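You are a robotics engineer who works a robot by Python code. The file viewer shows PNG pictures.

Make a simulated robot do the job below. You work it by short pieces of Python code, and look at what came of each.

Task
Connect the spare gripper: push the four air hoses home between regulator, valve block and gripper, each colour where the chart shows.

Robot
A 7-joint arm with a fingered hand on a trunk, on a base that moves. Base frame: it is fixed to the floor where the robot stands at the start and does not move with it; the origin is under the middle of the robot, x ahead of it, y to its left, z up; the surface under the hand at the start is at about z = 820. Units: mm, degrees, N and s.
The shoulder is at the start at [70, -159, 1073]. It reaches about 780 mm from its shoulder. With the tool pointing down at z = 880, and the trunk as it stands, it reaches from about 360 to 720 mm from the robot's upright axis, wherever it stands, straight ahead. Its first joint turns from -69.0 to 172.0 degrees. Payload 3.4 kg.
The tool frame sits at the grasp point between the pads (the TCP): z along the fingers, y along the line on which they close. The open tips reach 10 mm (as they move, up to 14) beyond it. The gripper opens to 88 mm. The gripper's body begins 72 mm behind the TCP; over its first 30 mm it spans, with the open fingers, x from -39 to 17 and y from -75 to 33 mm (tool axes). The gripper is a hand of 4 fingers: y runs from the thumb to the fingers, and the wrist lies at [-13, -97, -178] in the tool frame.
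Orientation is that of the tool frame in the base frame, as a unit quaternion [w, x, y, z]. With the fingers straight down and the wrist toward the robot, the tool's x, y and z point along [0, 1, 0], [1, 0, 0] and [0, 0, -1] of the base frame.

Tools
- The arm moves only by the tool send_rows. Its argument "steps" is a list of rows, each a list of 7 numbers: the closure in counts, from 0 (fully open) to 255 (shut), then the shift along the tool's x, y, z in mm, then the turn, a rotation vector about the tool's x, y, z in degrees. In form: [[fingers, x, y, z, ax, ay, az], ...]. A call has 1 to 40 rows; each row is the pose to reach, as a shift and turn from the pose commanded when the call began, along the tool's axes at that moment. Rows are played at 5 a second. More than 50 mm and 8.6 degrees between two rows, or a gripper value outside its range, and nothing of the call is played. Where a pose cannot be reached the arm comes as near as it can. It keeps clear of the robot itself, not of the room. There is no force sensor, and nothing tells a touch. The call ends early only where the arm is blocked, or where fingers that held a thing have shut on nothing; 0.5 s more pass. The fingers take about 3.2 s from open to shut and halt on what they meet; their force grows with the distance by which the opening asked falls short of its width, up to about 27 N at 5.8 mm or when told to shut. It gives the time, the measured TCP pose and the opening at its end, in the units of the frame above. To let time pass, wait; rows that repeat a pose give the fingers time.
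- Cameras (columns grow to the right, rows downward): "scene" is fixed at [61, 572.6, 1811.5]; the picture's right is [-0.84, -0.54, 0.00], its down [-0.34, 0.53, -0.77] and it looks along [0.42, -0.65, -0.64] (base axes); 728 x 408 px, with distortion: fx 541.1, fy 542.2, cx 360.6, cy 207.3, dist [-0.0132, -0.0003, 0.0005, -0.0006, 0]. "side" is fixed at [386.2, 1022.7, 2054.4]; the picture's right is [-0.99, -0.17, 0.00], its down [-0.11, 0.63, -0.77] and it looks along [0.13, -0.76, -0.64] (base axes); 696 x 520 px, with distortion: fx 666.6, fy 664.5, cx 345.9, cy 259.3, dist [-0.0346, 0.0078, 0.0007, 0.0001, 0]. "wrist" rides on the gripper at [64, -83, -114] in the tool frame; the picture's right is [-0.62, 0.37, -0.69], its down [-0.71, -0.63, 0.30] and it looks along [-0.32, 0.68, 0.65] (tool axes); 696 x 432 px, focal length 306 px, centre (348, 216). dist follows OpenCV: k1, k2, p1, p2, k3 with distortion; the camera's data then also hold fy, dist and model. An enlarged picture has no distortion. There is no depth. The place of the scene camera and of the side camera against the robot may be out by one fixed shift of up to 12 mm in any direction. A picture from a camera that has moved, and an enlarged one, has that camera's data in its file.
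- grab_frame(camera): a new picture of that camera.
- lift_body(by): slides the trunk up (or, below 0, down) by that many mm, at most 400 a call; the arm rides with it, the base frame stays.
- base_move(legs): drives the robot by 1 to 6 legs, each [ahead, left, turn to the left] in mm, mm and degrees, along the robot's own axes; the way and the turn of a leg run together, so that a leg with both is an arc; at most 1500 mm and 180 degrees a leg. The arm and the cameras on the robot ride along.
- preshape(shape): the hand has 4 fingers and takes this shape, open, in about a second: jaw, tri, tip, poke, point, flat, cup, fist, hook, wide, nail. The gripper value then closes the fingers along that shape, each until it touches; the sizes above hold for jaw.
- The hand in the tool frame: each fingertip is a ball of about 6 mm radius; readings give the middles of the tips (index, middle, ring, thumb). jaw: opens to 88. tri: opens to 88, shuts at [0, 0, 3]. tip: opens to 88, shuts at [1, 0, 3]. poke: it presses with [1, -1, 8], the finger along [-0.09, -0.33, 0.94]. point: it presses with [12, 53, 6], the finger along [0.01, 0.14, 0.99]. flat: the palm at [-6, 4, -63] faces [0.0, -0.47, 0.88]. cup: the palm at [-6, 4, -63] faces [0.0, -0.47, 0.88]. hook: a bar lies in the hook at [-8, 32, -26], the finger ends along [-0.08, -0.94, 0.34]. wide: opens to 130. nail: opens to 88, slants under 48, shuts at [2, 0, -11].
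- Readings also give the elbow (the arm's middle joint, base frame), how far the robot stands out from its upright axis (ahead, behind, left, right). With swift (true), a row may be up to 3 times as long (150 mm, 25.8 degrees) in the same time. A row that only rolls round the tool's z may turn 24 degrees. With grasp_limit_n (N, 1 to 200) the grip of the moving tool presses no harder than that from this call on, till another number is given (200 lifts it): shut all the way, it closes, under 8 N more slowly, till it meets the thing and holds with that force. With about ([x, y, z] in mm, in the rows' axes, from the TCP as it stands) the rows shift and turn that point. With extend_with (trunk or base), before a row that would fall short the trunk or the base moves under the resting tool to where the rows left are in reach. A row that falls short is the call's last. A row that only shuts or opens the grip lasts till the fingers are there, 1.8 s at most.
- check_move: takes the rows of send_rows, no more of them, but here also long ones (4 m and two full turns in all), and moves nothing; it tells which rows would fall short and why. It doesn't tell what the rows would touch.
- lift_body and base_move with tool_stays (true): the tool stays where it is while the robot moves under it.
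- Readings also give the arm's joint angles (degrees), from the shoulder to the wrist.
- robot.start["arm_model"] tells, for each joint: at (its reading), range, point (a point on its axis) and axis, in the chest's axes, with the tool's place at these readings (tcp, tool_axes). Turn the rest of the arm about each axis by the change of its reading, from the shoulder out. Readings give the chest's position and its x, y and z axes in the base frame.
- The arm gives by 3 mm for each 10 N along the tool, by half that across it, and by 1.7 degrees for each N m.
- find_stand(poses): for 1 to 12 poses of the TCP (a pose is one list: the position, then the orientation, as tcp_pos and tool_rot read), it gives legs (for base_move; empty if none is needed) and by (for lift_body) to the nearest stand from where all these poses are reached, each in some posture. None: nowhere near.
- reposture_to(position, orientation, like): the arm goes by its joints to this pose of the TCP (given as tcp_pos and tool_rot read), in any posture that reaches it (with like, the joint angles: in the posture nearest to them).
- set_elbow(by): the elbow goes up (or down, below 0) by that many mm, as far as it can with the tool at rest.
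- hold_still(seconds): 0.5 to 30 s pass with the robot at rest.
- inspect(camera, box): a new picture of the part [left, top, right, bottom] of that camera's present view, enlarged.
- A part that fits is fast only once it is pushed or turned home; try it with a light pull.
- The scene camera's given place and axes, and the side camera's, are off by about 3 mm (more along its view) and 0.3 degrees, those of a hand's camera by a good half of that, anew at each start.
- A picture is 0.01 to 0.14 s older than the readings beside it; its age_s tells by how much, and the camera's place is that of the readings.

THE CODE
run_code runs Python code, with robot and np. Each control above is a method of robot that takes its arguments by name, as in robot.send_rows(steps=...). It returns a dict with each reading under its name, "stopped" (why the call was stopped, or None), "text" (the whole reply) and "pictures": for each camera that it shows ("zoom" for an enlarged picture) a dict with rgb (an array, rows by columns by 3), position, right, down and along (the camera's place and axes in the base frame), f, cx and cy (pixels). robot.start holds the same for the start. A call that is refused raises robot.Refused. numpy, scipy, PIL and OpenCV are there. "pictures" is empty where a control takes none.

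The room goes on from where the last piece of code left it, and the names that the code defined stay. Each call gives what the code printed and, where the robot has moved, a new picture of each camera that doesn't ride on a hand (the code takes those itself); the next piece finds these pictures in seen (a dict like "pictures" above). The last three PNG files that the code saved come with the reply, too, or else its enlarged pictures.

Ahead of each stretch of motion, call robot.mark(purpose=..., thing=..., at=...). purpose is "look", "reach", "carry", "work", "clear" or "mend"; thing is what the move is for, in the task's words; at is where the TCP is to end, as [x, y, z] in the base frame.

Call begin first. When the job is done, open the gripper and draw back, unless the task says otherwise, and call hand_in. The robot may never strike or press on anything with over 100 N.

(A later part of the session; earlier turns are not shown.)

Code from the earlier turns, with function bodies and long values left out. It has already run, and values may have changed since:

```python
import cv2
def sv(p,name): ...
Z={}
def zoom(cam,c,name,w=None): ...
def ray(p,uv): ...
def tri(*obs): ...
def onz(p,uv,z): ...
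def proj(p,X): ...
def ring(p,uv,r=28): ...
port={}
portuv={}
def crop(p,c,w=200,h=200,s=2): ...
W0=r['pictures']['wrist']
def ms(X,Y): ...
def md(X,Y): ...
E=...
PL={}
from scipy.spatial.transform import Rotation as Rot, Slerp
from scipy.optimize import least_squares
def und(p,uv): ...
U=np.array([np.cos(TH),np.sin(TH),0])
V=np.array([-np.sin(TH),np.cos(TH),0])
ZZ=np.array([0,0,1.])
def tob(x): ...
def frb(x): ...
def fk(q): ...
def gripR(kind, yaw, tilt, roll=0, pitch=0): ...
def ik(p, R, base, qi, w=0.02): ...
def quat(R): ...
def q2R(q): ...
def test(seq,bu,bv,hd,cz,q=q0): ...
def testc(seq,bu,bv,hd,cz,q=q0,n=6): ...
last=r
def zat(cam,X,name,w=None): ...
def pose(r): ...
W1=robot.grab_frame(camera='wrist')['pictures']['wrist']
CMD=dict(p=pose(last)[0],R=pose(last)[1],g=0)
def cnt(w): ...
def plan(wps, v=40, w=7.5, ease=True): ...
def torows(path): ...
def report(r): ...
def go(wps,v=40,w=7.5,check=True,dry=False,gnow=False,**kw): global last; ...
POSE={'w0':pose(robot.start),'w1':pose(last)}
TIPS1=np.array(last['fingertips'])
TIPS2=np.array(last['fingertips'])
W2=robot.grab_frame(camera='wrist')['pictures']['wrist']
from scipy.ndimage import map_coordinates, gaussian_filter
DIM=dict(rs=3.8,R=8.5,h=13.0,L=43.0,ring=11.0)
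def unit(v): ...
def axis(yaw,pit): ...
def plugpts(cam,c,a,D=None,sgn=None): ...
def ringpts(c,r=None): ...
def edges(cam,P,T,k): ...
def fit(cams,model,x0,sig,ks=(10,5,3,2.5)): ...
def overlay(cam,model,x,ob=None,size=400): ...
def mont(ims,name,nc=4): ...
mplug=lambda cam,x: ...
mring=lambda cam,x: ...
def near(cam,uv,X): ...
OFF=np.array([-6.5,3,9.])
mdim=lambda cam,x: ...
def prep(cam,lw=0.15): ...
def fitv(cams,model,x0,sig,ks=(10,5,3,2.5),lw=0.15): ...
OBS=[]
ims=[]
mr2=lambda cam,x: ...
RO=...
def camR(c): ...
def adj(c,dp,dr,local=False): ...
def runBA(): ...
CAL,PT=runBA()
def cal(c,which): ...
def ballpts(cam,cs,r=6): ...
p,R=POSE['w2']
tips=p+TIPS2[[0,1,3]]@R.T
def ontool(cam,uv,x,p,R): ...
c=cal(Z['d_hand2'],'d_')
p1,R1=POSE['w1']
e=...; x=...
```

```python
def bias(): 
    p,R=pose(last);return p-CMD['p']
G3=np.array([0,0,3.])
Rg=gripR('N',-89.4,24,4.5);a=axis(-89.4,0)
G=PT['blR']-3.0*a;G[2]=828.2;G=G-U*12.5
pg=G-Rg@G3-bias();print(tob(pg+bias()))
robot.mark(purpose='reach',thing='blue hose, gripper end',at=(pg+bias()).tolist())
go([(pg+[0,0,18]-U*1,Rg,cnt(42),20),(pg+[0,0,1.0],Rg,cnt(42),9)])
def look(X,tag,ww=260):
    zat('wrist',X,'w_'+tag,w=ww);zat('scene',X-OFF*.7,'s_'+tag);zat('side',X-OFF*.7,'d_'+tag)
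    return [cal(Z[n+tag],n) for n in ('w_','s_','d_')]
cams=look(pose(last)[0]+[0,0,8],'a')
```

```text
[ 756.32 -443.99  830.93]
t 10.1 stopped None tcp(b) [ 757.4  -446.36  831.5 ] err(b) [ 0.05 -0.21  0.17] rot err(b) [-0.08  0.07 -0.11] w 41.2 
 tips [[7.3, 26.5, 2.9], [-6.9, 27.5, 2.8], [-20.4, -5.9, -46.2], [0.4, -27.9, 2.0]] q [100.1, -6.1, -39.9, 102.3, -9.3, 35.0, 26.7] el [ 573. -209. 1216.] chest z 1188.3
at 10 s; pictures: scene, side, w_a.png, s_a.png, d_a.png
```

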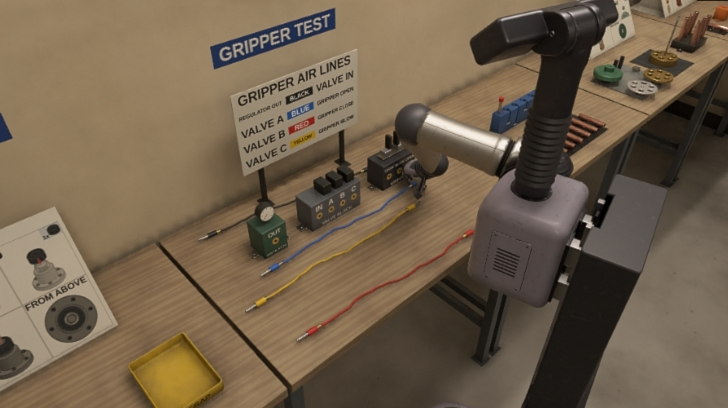

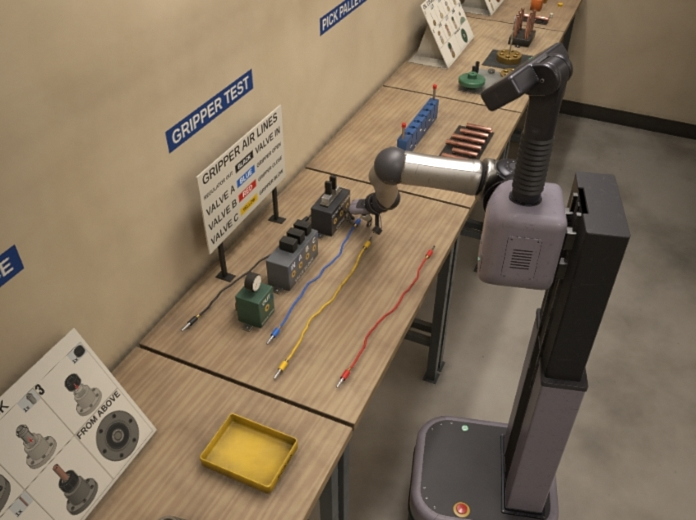

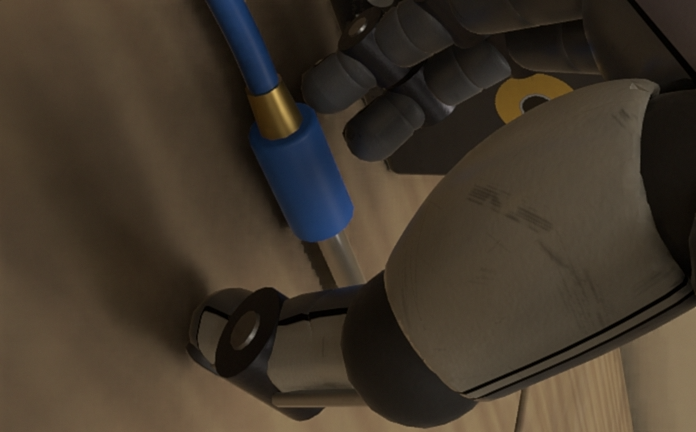

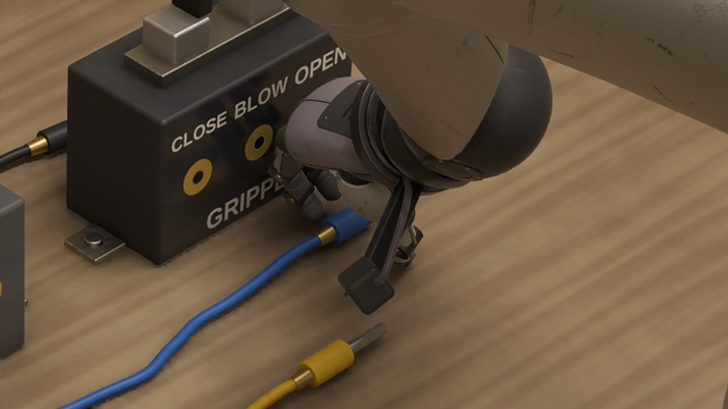

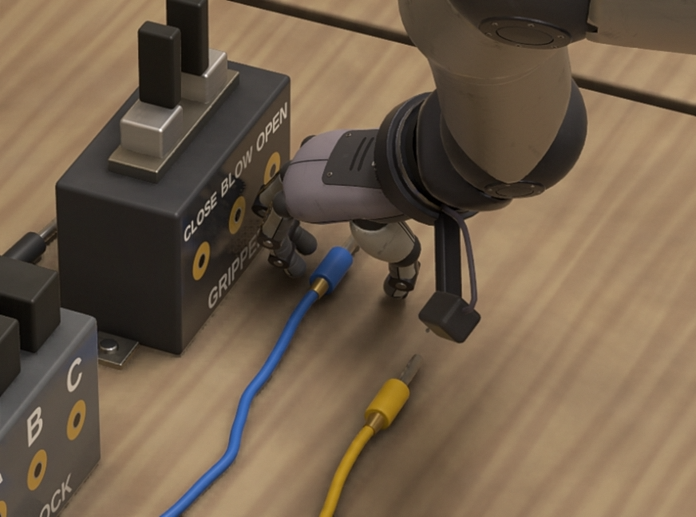

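```python
RCT=Rot.from_rotvec(np.radians([-45.0,43.64,128.5])).as_matrix();PCT=np.array([63.8,-83.0,-114.3])
def wcam(c,p=None,R=None):
    p=CMD['p'] if p is None else p;R=CMD['R'] if R is None else R
    o=dict(c);o['position']=p+R@PCT;o['right'],o['down'],o['along']=(R@RCT).T;return cal(o,'w')
def prep(cam,lw=1.0):
    im=gaussian_filter(cam['rgb'].astype(float),(0.8,0.8,0));l=im.mean(2,keepdims=True)
    cam['sm']=((im-l)*1.5+lw*l)*(90/max(l.mean(),30))
p,R=pose(last);print(R.T@(Z['w_a']['position']-p),np.degrees(Rot.from_matrix(R.T@camR(Z['w_a'])).as_rotvec()))
c=wcam(Z['w_a'])
def msl(cam,x):
    P,T,K=mplug(cam,x);m=(K==0)|(K==2);return P[m],T[m],K[m]
x,q,ob=fitv([c],msl,np.r_[tob(near(c,(301,172),PT['blR'])),-89.4,0],[3,3,3,5,.1],ks=(8,4,2.5),lw=.5);print(x,q)
print('tool',CMD['R'].T@(frb(x[:3])-CMD['p']));a=axis(*x[3:5])
for t in np.array(last['fingertips']): print(tob(CMD['p']+CMD['R']@t-frb(x[:3])))
mont([overlay(c,mplug,x,size=500)],'m0.png')
```

```text
[  65.28  -83.82 -115.81] [-44.88  43.74 128.34]
[ 770.35 -449.77  823.44  -90.15   -0.08] (41, 41)
tool [ 0.19 12.3   9.64]
[13.81  9.39  4.37]
[14.48 -3.54 10.3 ]
[-22.84   3.67  57.78]
[-40.65   2.88   3.72]
at 10 s; pictures: m0.png
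```

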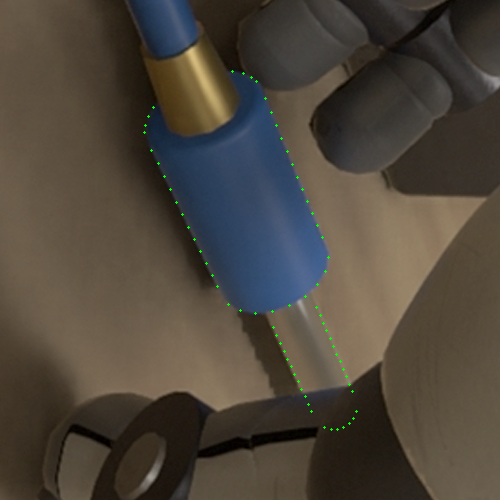

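```python
PCT=np.array([64.3,-83.3,-114.4])
def grip(g,dp=(0,0,0),n=1,**kw):
    global last
    p=CMD['p']+np.array(dp,float);rows=torows([(p,CMD['R'],g)]*n)
    r=robot.send_rows(steps=rows,**kw);last=r;CMD.update(p=p,g=g);report(r)
    if r['stopped']: print(r['text'])
grip(255,V*1.5-ZZ*0.5,n=5)
cams=look(pose(last)[0]+[0,0,8],'b')
```

```text
t 11.6 stopped None tcp(b) [ 757.35 -443.38  833.8 ] err(b) [-0.    1.28  2.97] rot err(b) [-0.13 -0.17 -0.06] w 3.6 
 tips [[8.2, 8.9, 3.9], [-7.2, 6.6, 3.7], [-20.4, -5.9, -46.2], [0.3, -14.2, 3.2]] q [100.1, -6.4, -39.9, 102.5, -8.8, 35.1, 26.7] el [ 575. -203. 1217.] chest z 1188.4
at 12 s; pictures: scene, side, w_b.png, s_b.png, d_b.png
```

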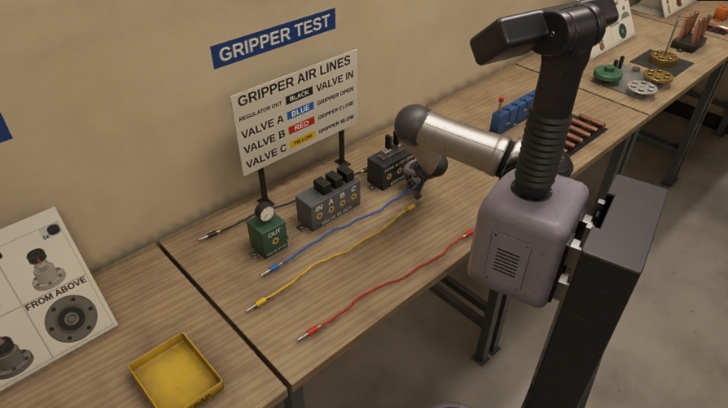

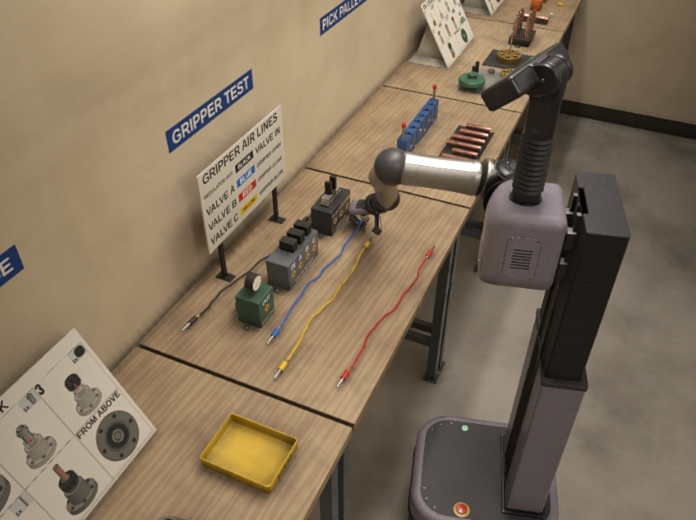

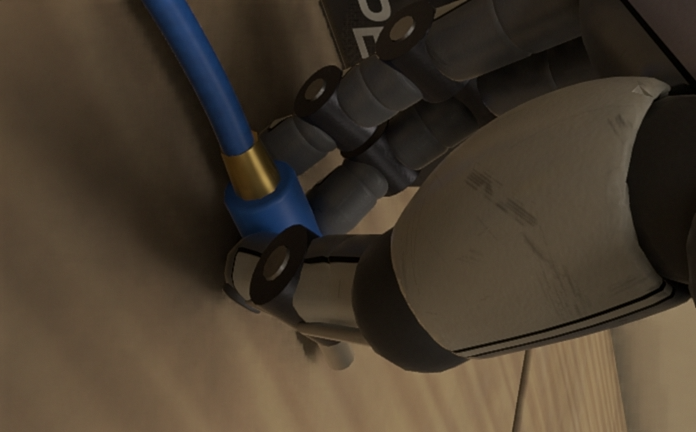

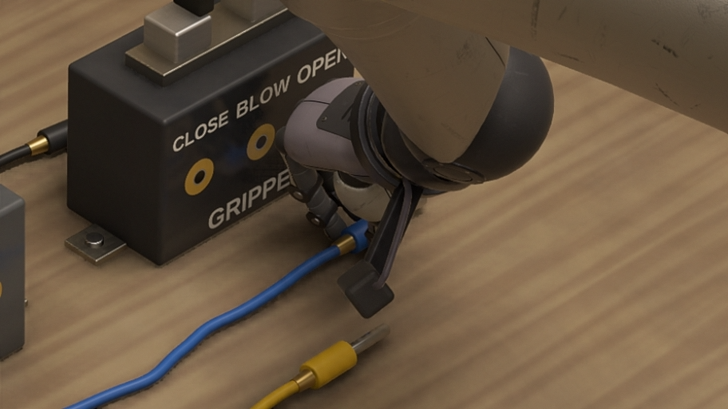

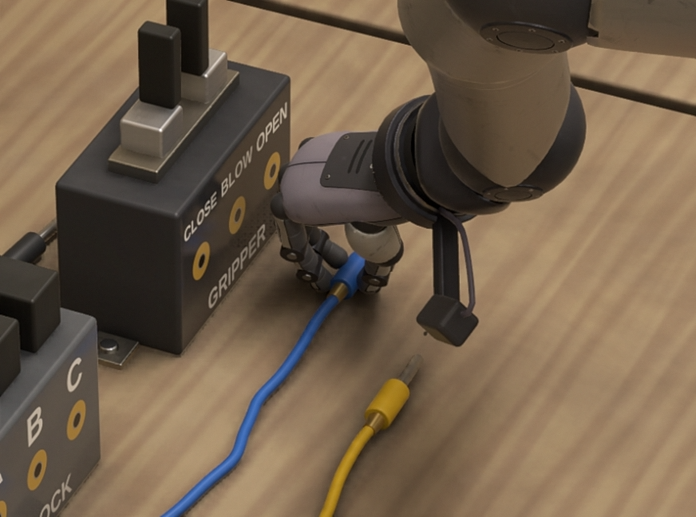

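```python
def view(cam,X,half=40,size=520,model=None,x=None,grid=True,gam=.7):
    c=proj(cam,X);w=2*half*cam['f']/((X-cam['position'])@cam['along']);s=size/w
    M=np.float32([[s,0,size/2-c[0]*s],[0,s,size/2-c[1]*s]]);o=cv2.warpAffine((255*(cam['rgb']/255.)**gam).astype(np.uint8),M,(size,size),flags=cv2.INTER_CUBIC)
    if model is not None:
        for q in proj(cam,model(cam,x)[0]): cv2.circle(o,tuple(np.round((q-c)*s+size/2).astype(int).tolist()),1,(0,255,0),-1)
    vc=dict(cam);vc.pop('sm',None);vc['rgb']=o;vc['f']=cam['f']*s;vc['cx']=(cam['cx']-c[0])*s+size/2;vc['cy']=(cam['cy']-c[1])*s+size/2
    return vc
def mfull(cam,x):
    P,T,K=mplug(cam,x);a=axis(x[3],x[4]);e1=unit(np.cross(a,ZZ));e2=np.cross(a,e1);t=np.radians(np.arange(0,360,30))[:,None];cc=np.cos(t)*e1+np.sin(t)*e2
    return np.vstack([P,frb(x[:3])-a*23+3.3*cc,frb(x[:3])-a*13+4.5*cc]),0,0
p,R=pose(last);cams[0]=wcam(Z['w_b'],p,R)
def ptfit(obs,x0,sig):
    def f(x):
        return np.concatenate([(proj(c,frb(x[:3])+axis(x[3],x[4])*s)-uv)*np.linalg.norm(frb(x[:3])-c['position'])/c['f']/.3 for c,s,uv in obs]+[(x-x0)/np.array(sig)])
    s=least_squares(f,x0);return s.x,s.fun[:-5]*.3
x,e=ptfit([(cams[0],-23,(238,146)),(cams[0],-13,(257,186)),(cams[0],39.8,(339,356)),(cams[2],-23,(334,298)),(cams[1],-23,(338,248))],np.r_[tob(p),-90,0],[10,10,10,20,20]);print(x,e)
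print('tool',R.T@(frb(x[:3])-p),R.T@axis(*x[3:]))
tips=p+np.array(last['fingertips'])[[0,1,3]]@R.T
mb=lambda c,x:(np.vstack([mfull(c,x)[0],ballpts(c,tips)[0]]),)
mont([view(c,frb(x[:3]),35,model=mb,x=x)['rgb'] for c in cams],'m0.png')
```

```text
[ 757.85 -449.6   825.52  -90.78   -0.24] [ 0.48  0.35  0.4   0.24 -0.07 -0.03 -0.1   0.35 -0.45  0.57]
tool [-2.29 -0.24 10.11] [-0.91 -0.02  0.41]
at 12 s; pictures: m0.png
```

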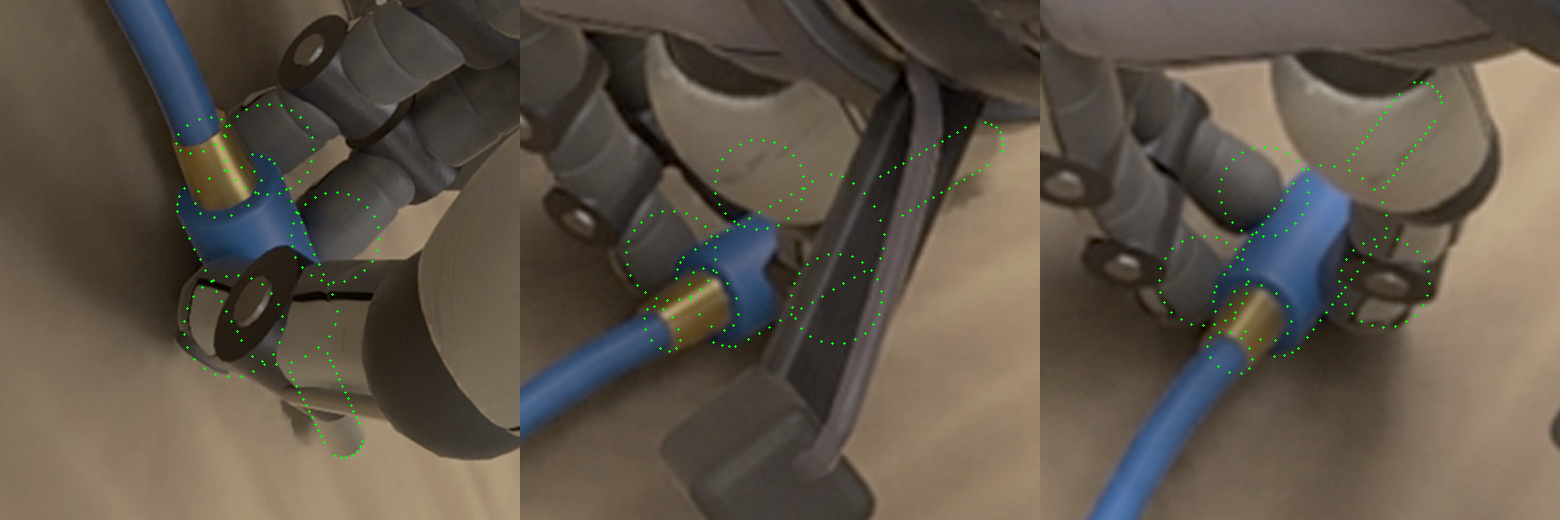

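```python
def pose_for(ct,R,cb): return frb(cb)-R@ct
ct=np.array([-1.5,-0.5,7.5])
Ri=gripR('N',0,24,4.5);pi_=pose_for(ct,Ri,[813-43-12,-469.5,864.3])
robot.mark(purpose='carry',thing='blue hose to GRIPPER OPEN',at=pi_.tolist())
go([(CMD['p']+ZZ*16-U*3,CMD['R'],255,10),(frb([748,-456,866]),gripR('N',-55,24,4.5),255),(pi_,Ri,255)],w=8.2)
cams=look(frb([785,-469.5,864]),'c',ww=200)
```

```text
t 13.4 stopped stopped in row 6: the held thing left the tool; the commanded pose is now the measured one tcp(b) [ 749.03 -454.32  862.5 ] err(b) [-4.55 15.18 -8.06] rot err(b) [ -0.33  -0.1  -62.45] w 0.0 
 tips [[8.2, 5.6, 4.7], [-7.7, -1.1, 1.9], [-20.2, -5.8, -50.2], [0.9, 0.5, 1.2]] q [102.8, 1.4, -46.1, 105.7, -34.0, 59.3, 20.3] el [ 580. -245. 1232.] chest z 1188.1
t: 13.4
tcp_pos: [611.2, -627.6, 862.5]
tool_rot: [0.187, 0.614, 0.76, -0.102]
grip_width: 0.0
shape: tri
fingertips: [[8.2, 5.6, 4.7], [-7.7, -1.1, 1.9], [-20.2, -5.8, -50.2], [0.9, 0.5, 1.2]]
joint angles: [102.8, 1.4, -46.1, 105.7, -34.0, 59.3, 20.3]
elbow: [499.7, -382.6, 1232.5]
joints allow a turn about the tool's z of: [360.0, -200.0]
trunk travel left (down, up): [-811.0, 29.0]
robot x, y, heading: [150.8, -199.0, -0.0]
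stands out: [490.0, 256.0, 247.0, 455.0]
chest position: [155.3, -200.1, 1188.1]
chest axes: [[1.0, 0.0013, -0.0007], [-0.0013, 1.0, 0.0015], [0.0007, -0.0015, 1.0]]
stopped in row 6: the held thing left the tool; the commanded pose is now the measured one
at 13 s; pictures: scene, side, w_c.png, s_c.png, d_c.png
```

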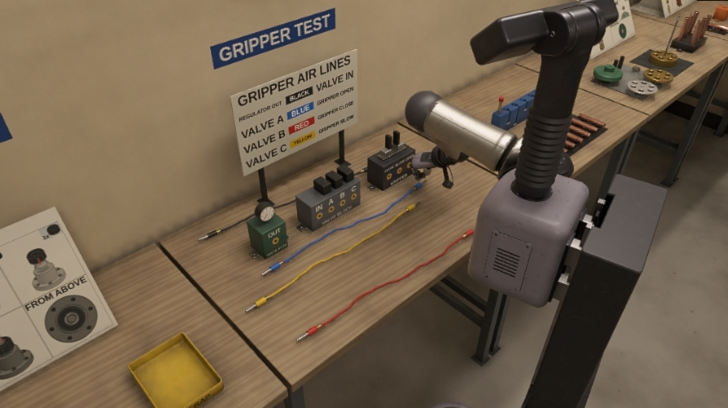

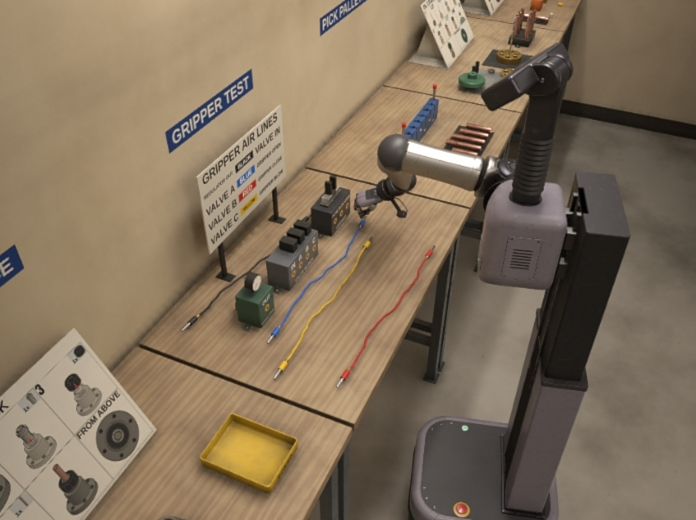

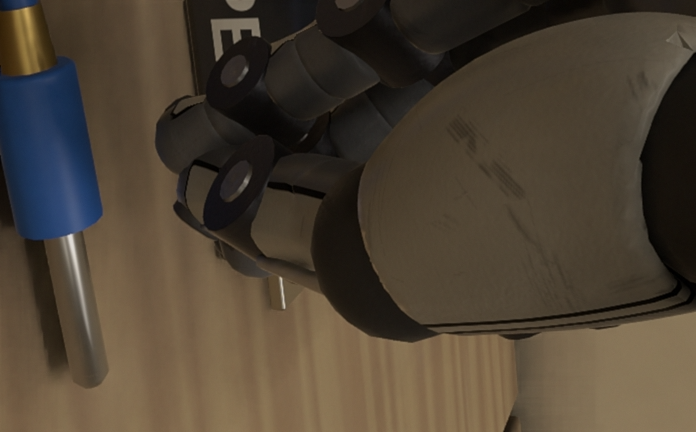

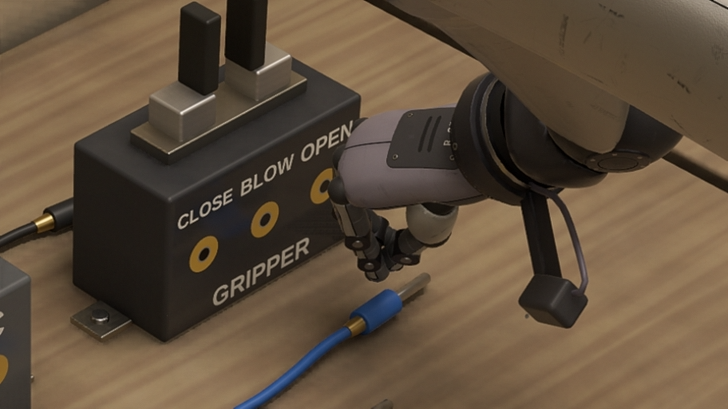

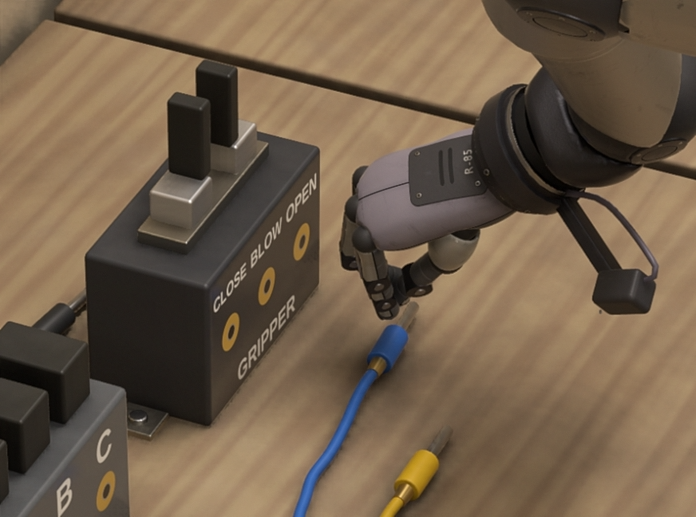

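```python
def toolfromcam(c):
    R=camR(c)@RCT.T;R=Rot.from_matrix(R).as_matrix();return c['position']-R@PCT,R
def meas(c):
    p,R=pose(last);p2,R2=toolfromcam(c)
    return (p+p2)/2,Rot.from_matrix([R,R2]).mean().as_matrix()
p,R=meas(Z['w_c']);print(tob(pose(last)[0]),tob(toolfromcam(Z['w_c'])[0]),tob(toolfromcam(Z['w_b'])[0]),tob(toolfromcam(Z['w_a'])[0]))
CMD.update(p=p,R=R)
cams[0]=wcam(Z['w_c'])
x0,e=ptfit([(cams[1],0,(377,310)),(cams[2],0,(388,346)),(cams[1],40,(424,280)),(cams[2],40,(412,309))],np.array([757,-449,826,-90,0.]),[10,10,10,20,1]);print(x0,e)
x,q,ob=fitv(cams[1:],msl,x0,[3,3,3,1,.1],ks=(4,2.5));print(x,q)
xw0,e=ptfit([(cams[0],-13,(28,67)),(cams[0],39.8,(88,369))],x,[3,3,3,20,.3])
xw,q,ob=fitv(cams[:1],msl,xw0,[3,3,3,1,.1],ks=(6,4,2.5),lw=.5);print(xw0,xw,q)
tips=p+np.array(last['fingertips'])[[0,1,3]]@R.T
mont([view(c,frb(x[:3])+ZZ*15,45,model=mb,x=xx)['rgb'] for c,xx in zip(cams,(xw,x,x))],'m0.png')
# fingertip overlay in the open pose seen earlier
tips=p1+TIPS1@R1.T
mont([view(cal(Z[n],n),p1+ZZ*10,70,size=700,model=lambda c,x:ballpts(c,tips),x=0)['rgb'] for n in ('s_hand1','d_hand1')],'m1.png')
```

```text
[ 749.03 -454.32  862.5 ] [ 748.96 -453.28  861.99] [ 758.14 -444.26  832.64] [ 757.09 -444.58  832.25]
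[ 753.93 -449.2   826.47  -85.63   -3.37] [-0.07  0.   -0.05  0.5   0.14 -0.23  0.04 -0.27]
[ 754.1  -448.55  825.9   -84.72   -3.33] (81, 82)
[ 747.92 -445.68  830.32  -83.31   -3.12] [ 753.1  -447.28  826.18  -82.73   -3.08] (30, 30)
at 13 s; pictures: m0.png, m1.png
```

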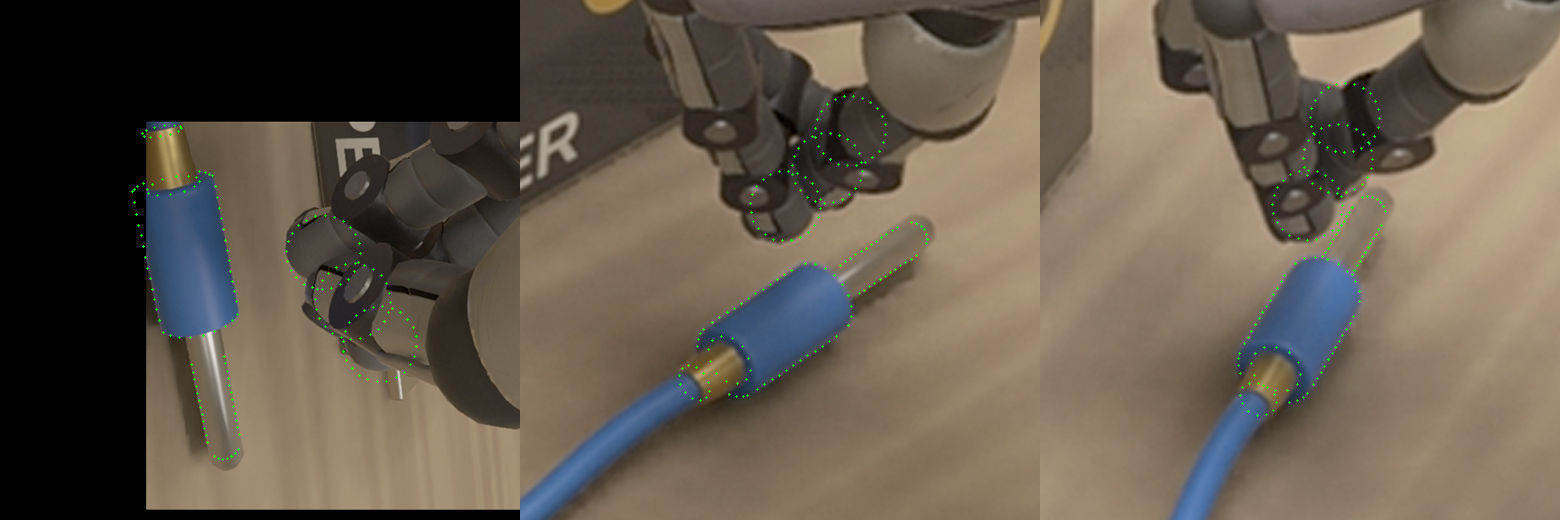

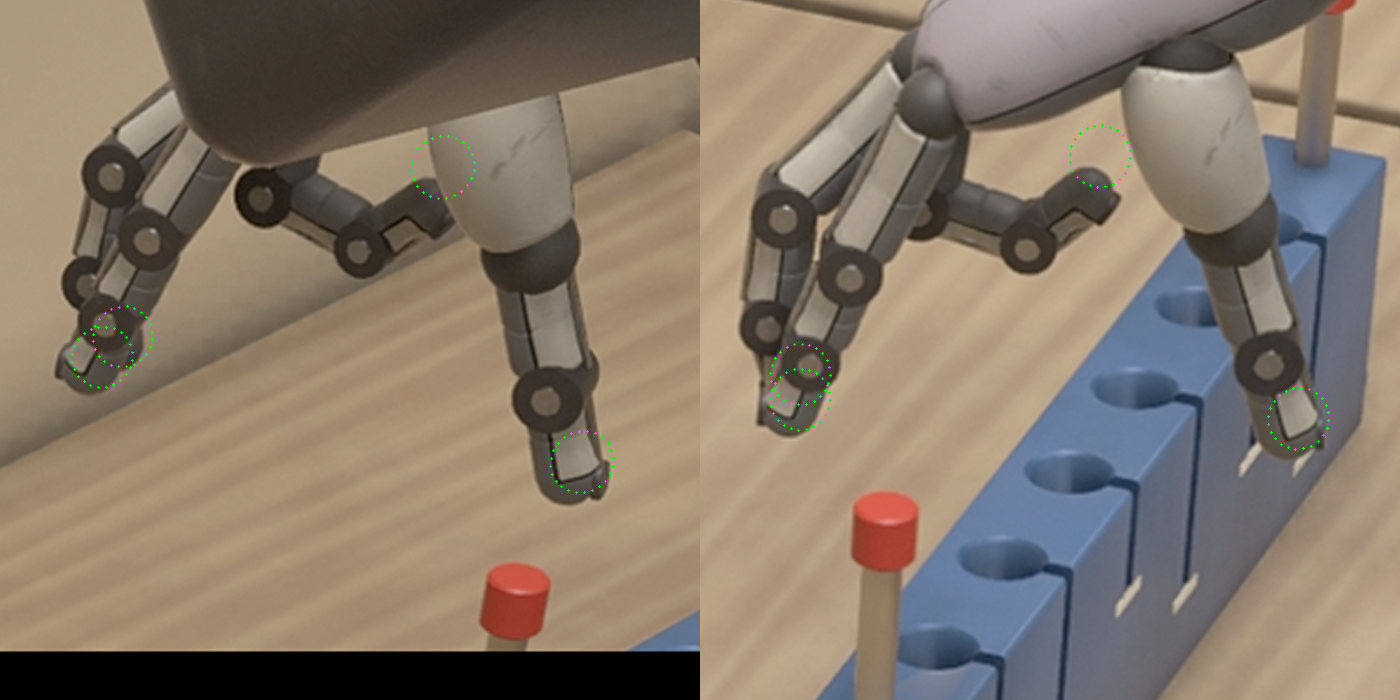

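```python
DIM['L']=43.6
cpl=frb([753.7,-448.0,826.0]);yaw=-84;a=axis(yaw,0);Rg=gripR('N',yaw,6,0)
pg=cpl-3.5*a-Rg@G3
robot.mark(purpose='mend',thing='blue hose, gripper end',at=pg.tolist())
go([(pg+ZZ*20,Rg,cnt(30)),(pg,Rg,cnt(30),7)],w=6,gnow=True)
cams=look(cpl+[0,0,8],'a',ww=200)
print(tob(toolfromcam(Z['w_a'])[0]-CMD['p']))
```

```text
t 15.6 stopped None tcp(b) [ 753.59 -442.8   831.2 ] err(b) [0.29 1.4  2.22] rot err(b) [-0.22 -0.24  0.08] w 28.3 
 tips [[6.6, 19.9, 3.3], [-7.0, 21.2, 4.0], [-21.0, -5.9, -47.0], [0.5, -21.1, 2.9]] q [105.8, 9.2, -38.1, 96.9, -45.8, 41.7, 47.1] el [ 581. -282. 1240.] chest z 1188.3
[-0.29  0.98  2.82]
at 16 s; pictures: scene, side, w_a.png, s_a.png, d_a.png
```

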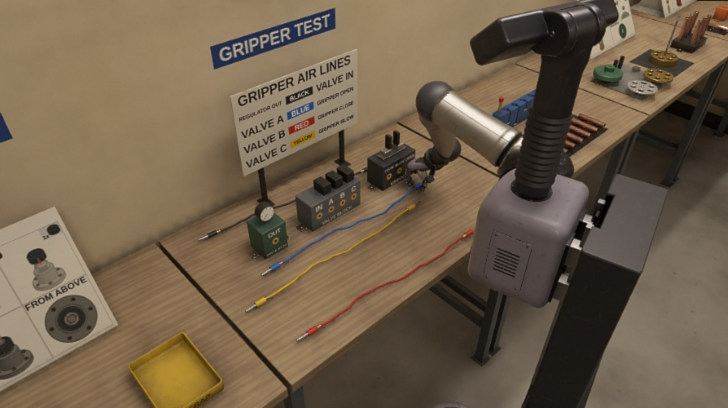

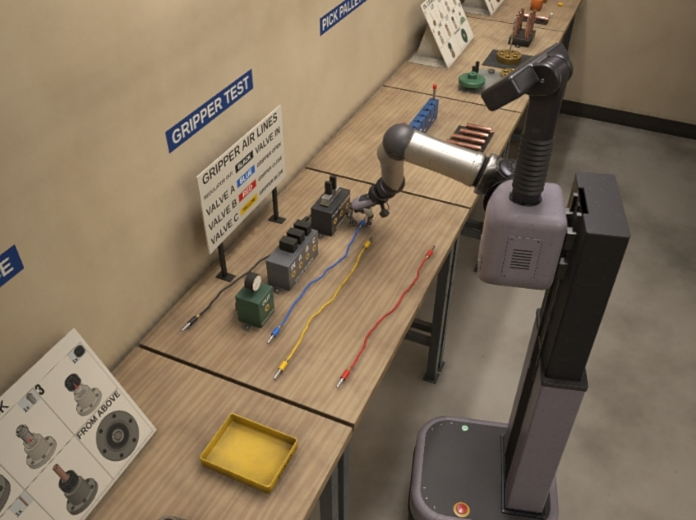

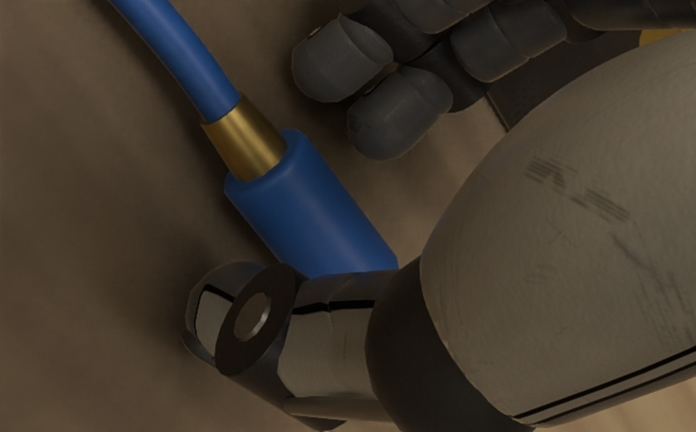

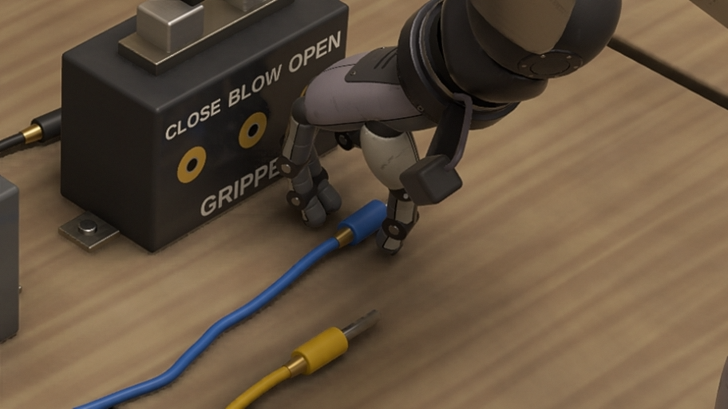

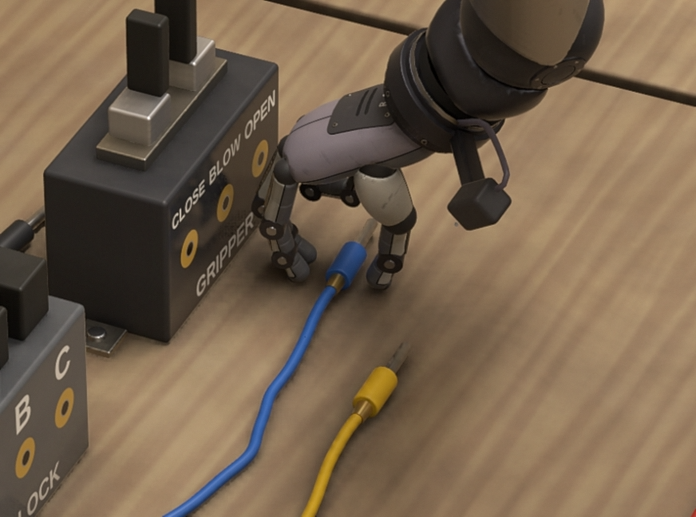

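```python
p,R=meas(Z['w_a']);cams[0]=wcam(Z['w_a'],p,R)
xw0,e=ptfit([(cams[0],-23,(221,108)),(cams[0],-13,(263,156))],np.r_[tob(cpl),-83.5,-3],[3,3,3,1,.3])
xw,q,ob=fitv(cams[:1],msl,xw0,[3,3,3,1,.1],ks=(8,4,2.5),lw=.5);print(xw0,xw,q)
print('tool',R.T@(frb(xw[:3])-p),R.T@(frb(xw0[:3])-p))
for n,a_,b_ in [('ring dip',(344,139),(350,196))]:
    x_,e=tri((cams[1],a_),(cams[2],b_));print(n,R.T@(x_-p),e)
print(ontool(cams[2],(311,191),-15,p,R),ontool(cams[2],(350,196),-15,p,R))
tips=p+np.array(last['fingertips'])@R.T
mont([view(c,frb(x[:3])+ZZ*10,40,model=mb,x=xx)['rgb'] for c,xx in zip(cams,(xw,x,x))],'m0.png')
```

```text
[ 754.39 -446.72  826.13  -83.23   -2.98] [ 753.95 -447.75  825.99  -84.16   -2.99] (30, 31)
tool [-4.15  0.12  6.  ] [-3.19  0.66  5.76]
ring dip [ 32.37 -14.58 -80.19] [1.86, 1.86]
[-15.    21.75 -31.88] [-15.     0.48 -33.67]
at 16 s; pictures: m0.png
```

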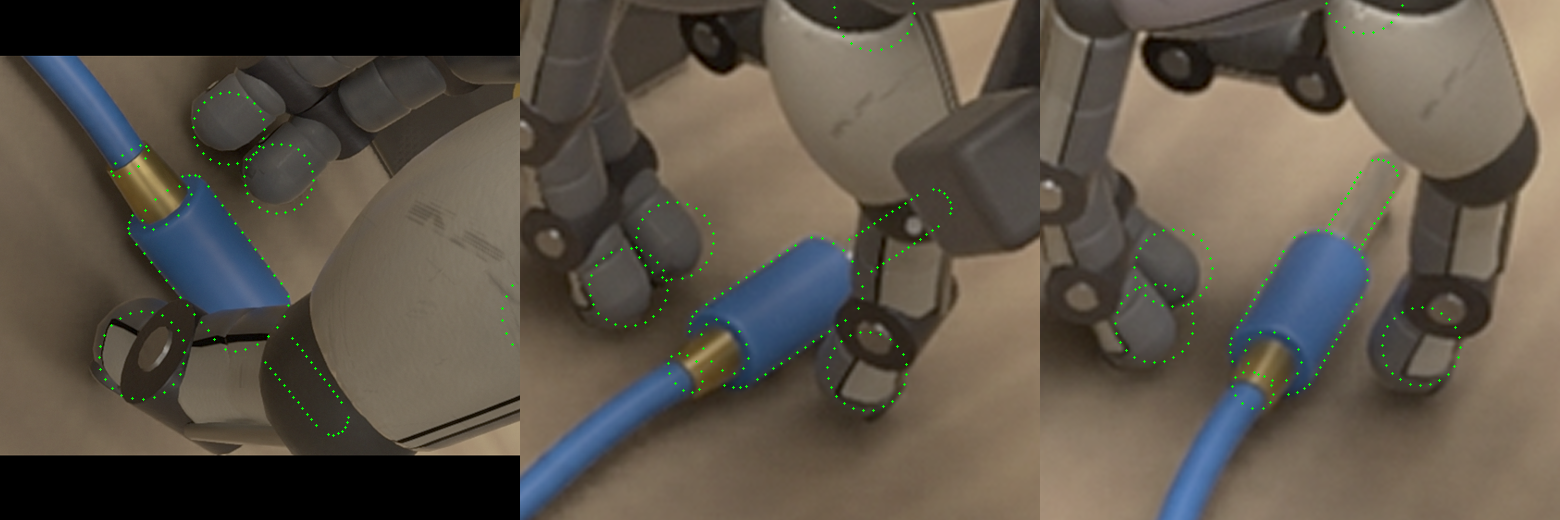

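```python
def fkw(r):
    a,R,_=fk(r['joint angles']);C=np.array(r['chest axes']).T;return np.array(r['chest position'])+C@a
print('fk',tob(fkw(last)),tob(fkw({**last,'joint angles':[102.8, 1.4, -46.1, 105.7, -34.0, 59.3, 20.3]})))
grip(255,grasp_limit_n=12)
cams=look(cpl+[0,0,8],'b',ww=200)
print(tob(toolfromcam(Z['w_b'])[0]-CMD['p']),tob(fkw(last)))
```

```text
fk [ 753.43 -442.28  831.85] [ 748.94 -452.86  863.99]
t 17.6 stopped None tcp(b) [ 753.81 -443.68  830.7 ] err(b) [0.51 0.53 1.72] rot err(b) [-0.06 -0.21  0.17] w 8.0 
 tips [[8.2, 9.3, 4.7], [-5.4, 8.6, 2.9], [-21.0, -6.3, -50.5], [-0.2, -12.3, 2.2]] q [105.8, 9.3, -38.1, 96.8, -45.8, 41.8, 47.2] el [ 583. -282. 1241.] chest z 1188.2
[0.36 1.38 3.07] [ 753.97 -442.2   832.05]
at 18 s; pictures: scene, side, w_b.png, s_b.png, d_b.png
```

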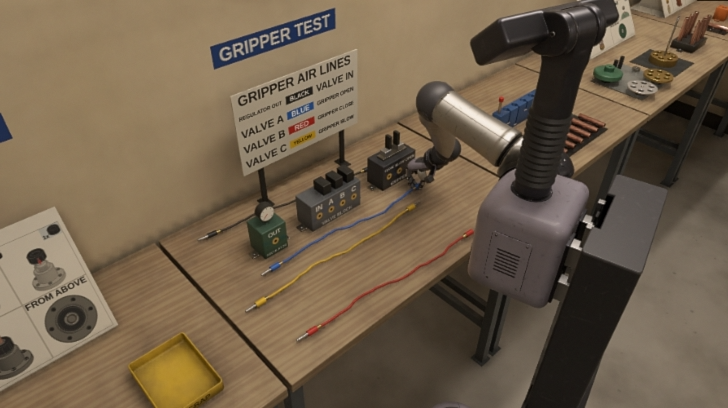

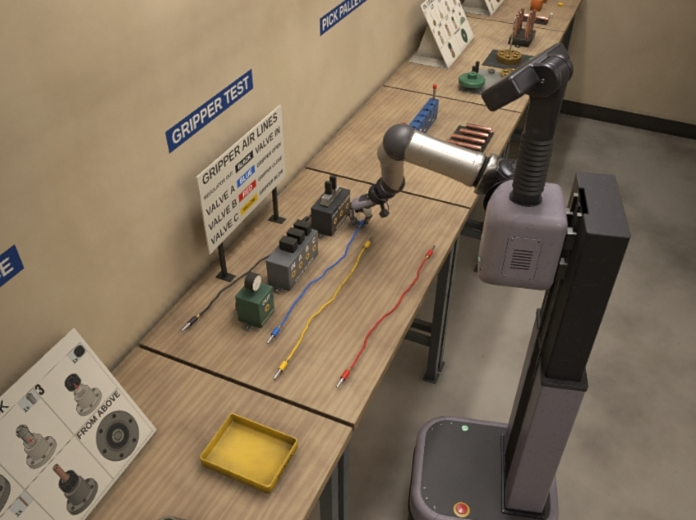

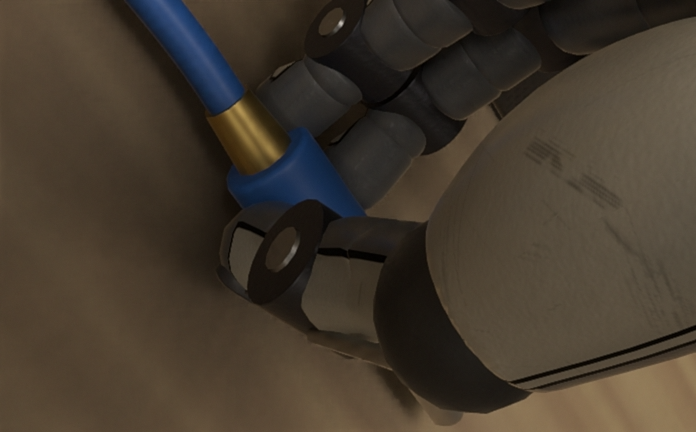

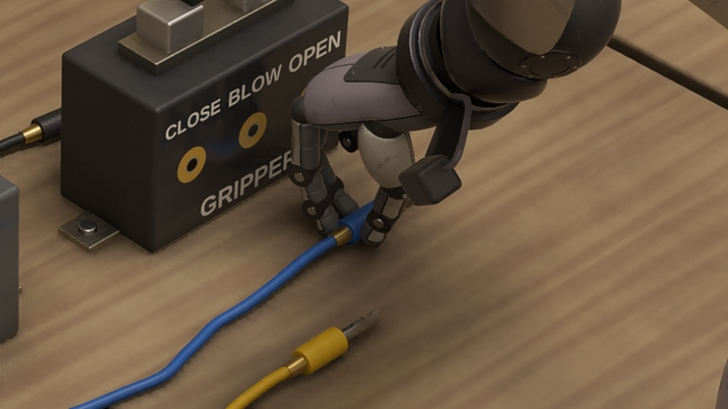

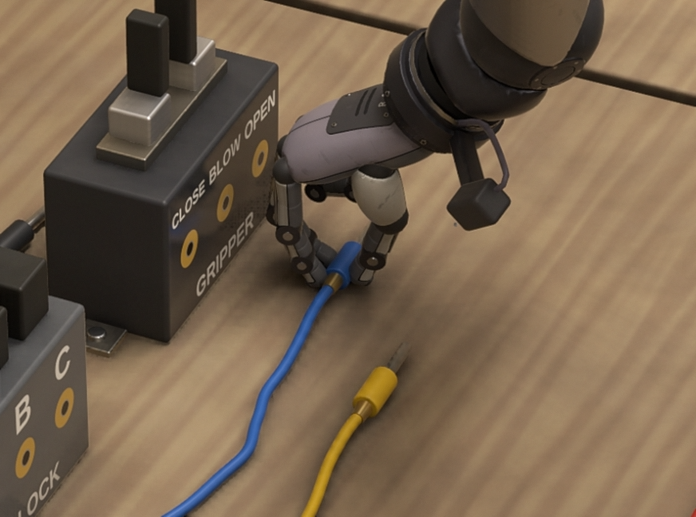

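```python
ct=np.array([-3.5,-1,4.5])
Ri=gripR('N',0,9,0);pi_=pose_for(ct,Ri,[813-43.6-11,-469.5,864.5])
robot.mark(purpose='carry',thing='blue hose to GRIPPER OPEN',at=pi_.tolist())
r=go([(CMD['p']+ZZ*16,CMD['R'],255,8),(frb([750,-456,866]),gripR('N',-55,9,0),255),(pi_,Ri,255)],w=8.2)
cams=look(frb([785,-469.5,864]),'c',ww=200)
print(tob(toolfromcam(Z['w_c'])[0]-CMD['p']),tob(fkw(last)-CMD['p']))
```

```text
t 21.0 stopped None tcp(b) [ 754.89 -467.78  868.6 ] err(b) [0.65 0.72 0.2 ] rot err(b) [ 0.1   0.11 -0.11] w 6.9 
 tips [[8.2, 9.3, 4.7], [-7.4, 6.4, 3.3], [-20.5, -4.7, -56.2], [0.7, -12.7, 2.1]] q [93.9, 25.0, -50.1, 56.7, -93.7, 88.1, 22.0] el [ 577. -359. 1185.] chest z 1188.7
[ 0.54 -0.13 -1.01] [-1.81  1.62  1.01]
at 21 s; pictures: scene, side, w_c.png, s_c.png, d_c.png
```

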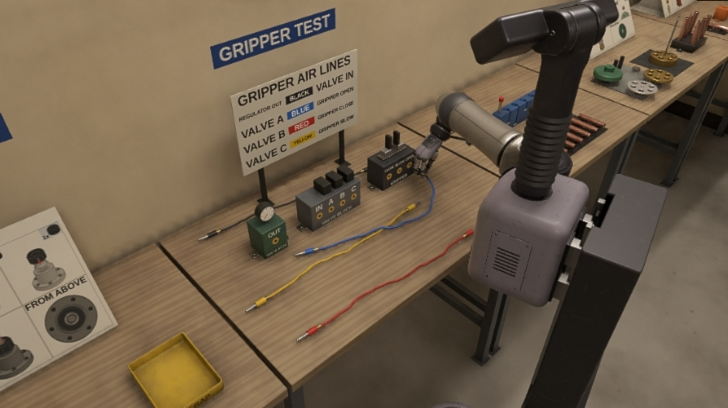

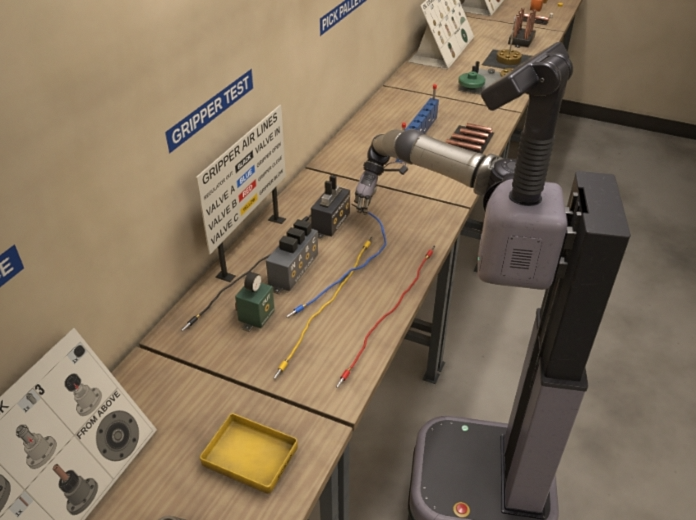

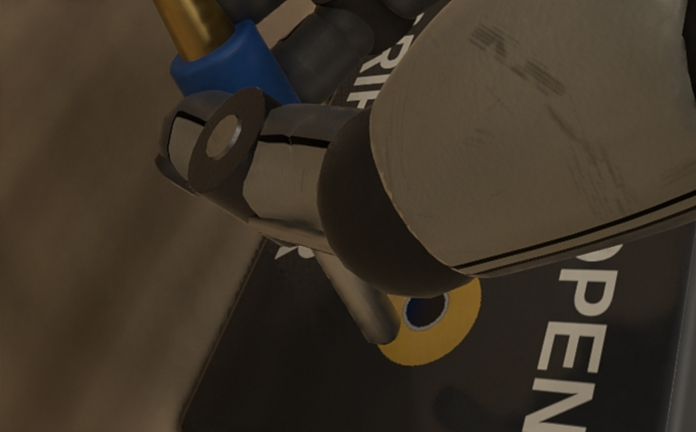

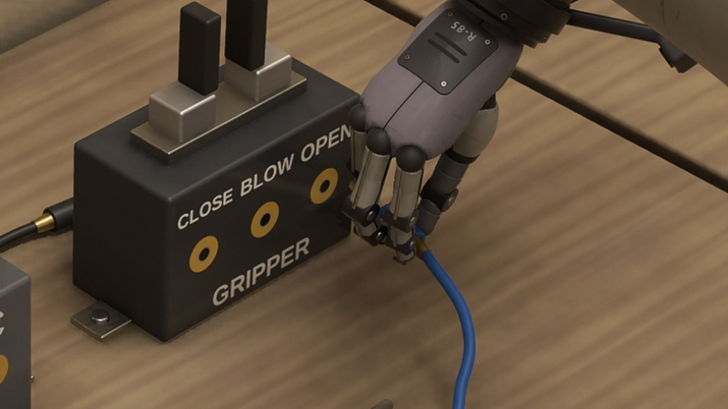

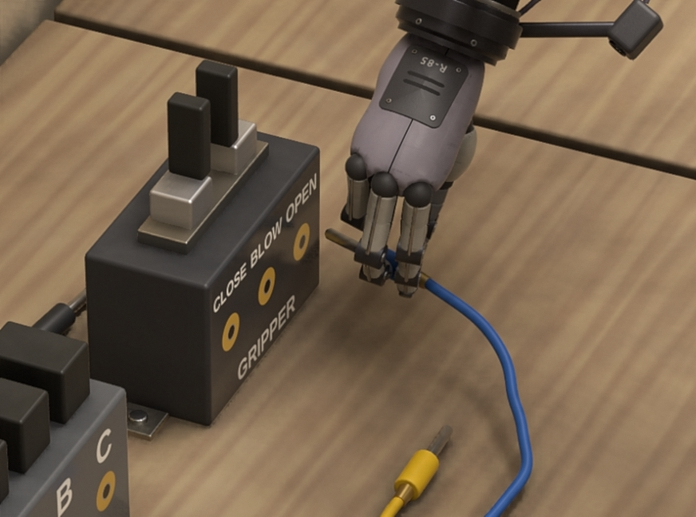

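```python
def wanchor(name,k,uv=None):
    # wrist camera placed so that the port ring k is where the map has it
    c=wcam(Z[name]);X=PT[k] if uv is None else near(c,uv,PT[k])
    x,q,ob=fitv([c],mring,tob(X),[1,1,1],ks=(14,7,3,2.5),lw=.3);d=frb(x)-PT[k];print('ring',k,'offset(b)',tob(d),q)
    c['position']=c['position']-d;return c
zoom('wrist',(335,285),'w_c',w=232)
cams[0]=wanchor('w_c','OPEN')
x=np.r_[tob(CMD['p']+CMD['R']@ct),0,0]
def show(cams,x,k=None,half=42,size=640,name='m0.png',draw=True):
    X=frb(x[:3])+axis(*x[3:])*12
    m=(lambda c,x:(np.vstack([mfull(c,x)[0]]+([ringpts(PT[k])[0]] if k else [])),)) if draw else None
    vs=[view(c,X,half,size,m,x) for c in cams];mont([v['rgb'] for v in vs],name);return vs
vs=show(cams,x,'OPEN',size=520)
```

```text
ring OPEN offset(b) [-1.54  1.76  0.14] (22, 24)
at 21 s; pictures: w_c.png, m0.png
```

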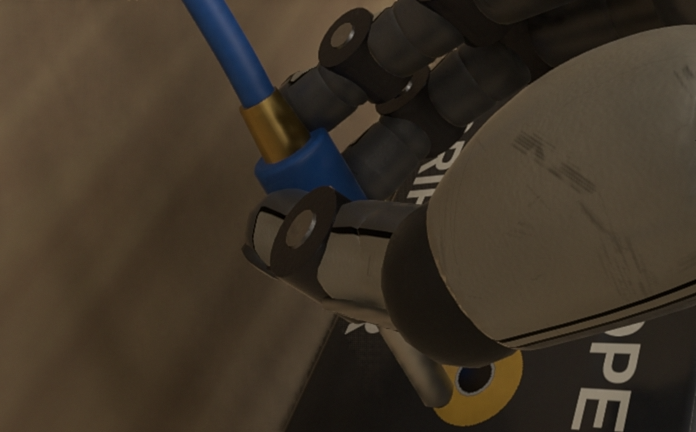

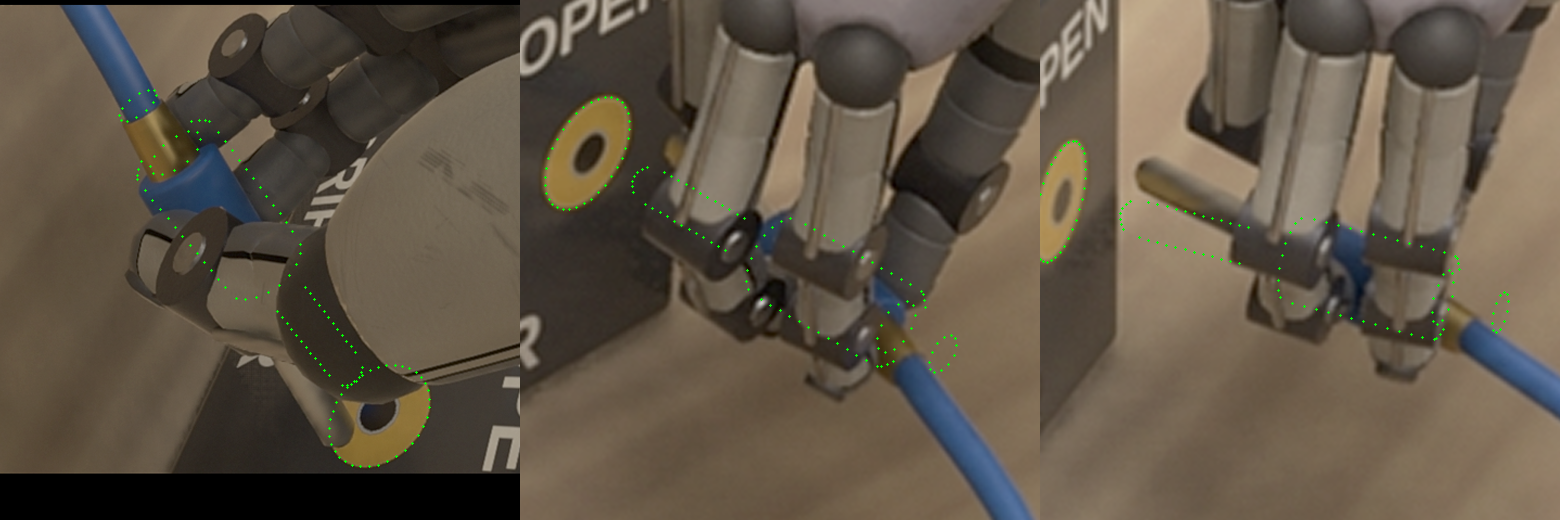

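```python
ST=DIM['L']-3
x,e=ptfit([(vs[0],-23,(144,110)),(vs[0],-13,(175,162)),(vs[0],ST,(336,428)),(vs[1],-23,(388,363)),(vs[2],ST,(113,176)),(vs[2],-23,(426,331))],x,[20,20,20,50,50]);print(x,e)
def intool(x):
    c=CMD['R'].T@(frb(x[:3])-CMD['p']);a=CMD['R'].T@axis(*x[3:]);print('tool c',c,'a',a,'tip(b)',tob(frb(x[:3])+axis(*x[3:])*DIM['L']));return c,a
ct,at=intool(x)
_=show(cams,x,'OPEN',size=520)
```

```text
[ 761.56 -471.19  862.9   -12.34    3.79] [ 0.51  0.12  0.67  0.44 -0.05  0.14  0.34  0.7  -0.17  0.02  0.71  0.28]
tool c [-6.37 -2.69  6.57] a [-0.97 -0.21  0.09] tip(b) [ 804.06 -480.48  865.79]
at 21 s; pictures: m0.png
```

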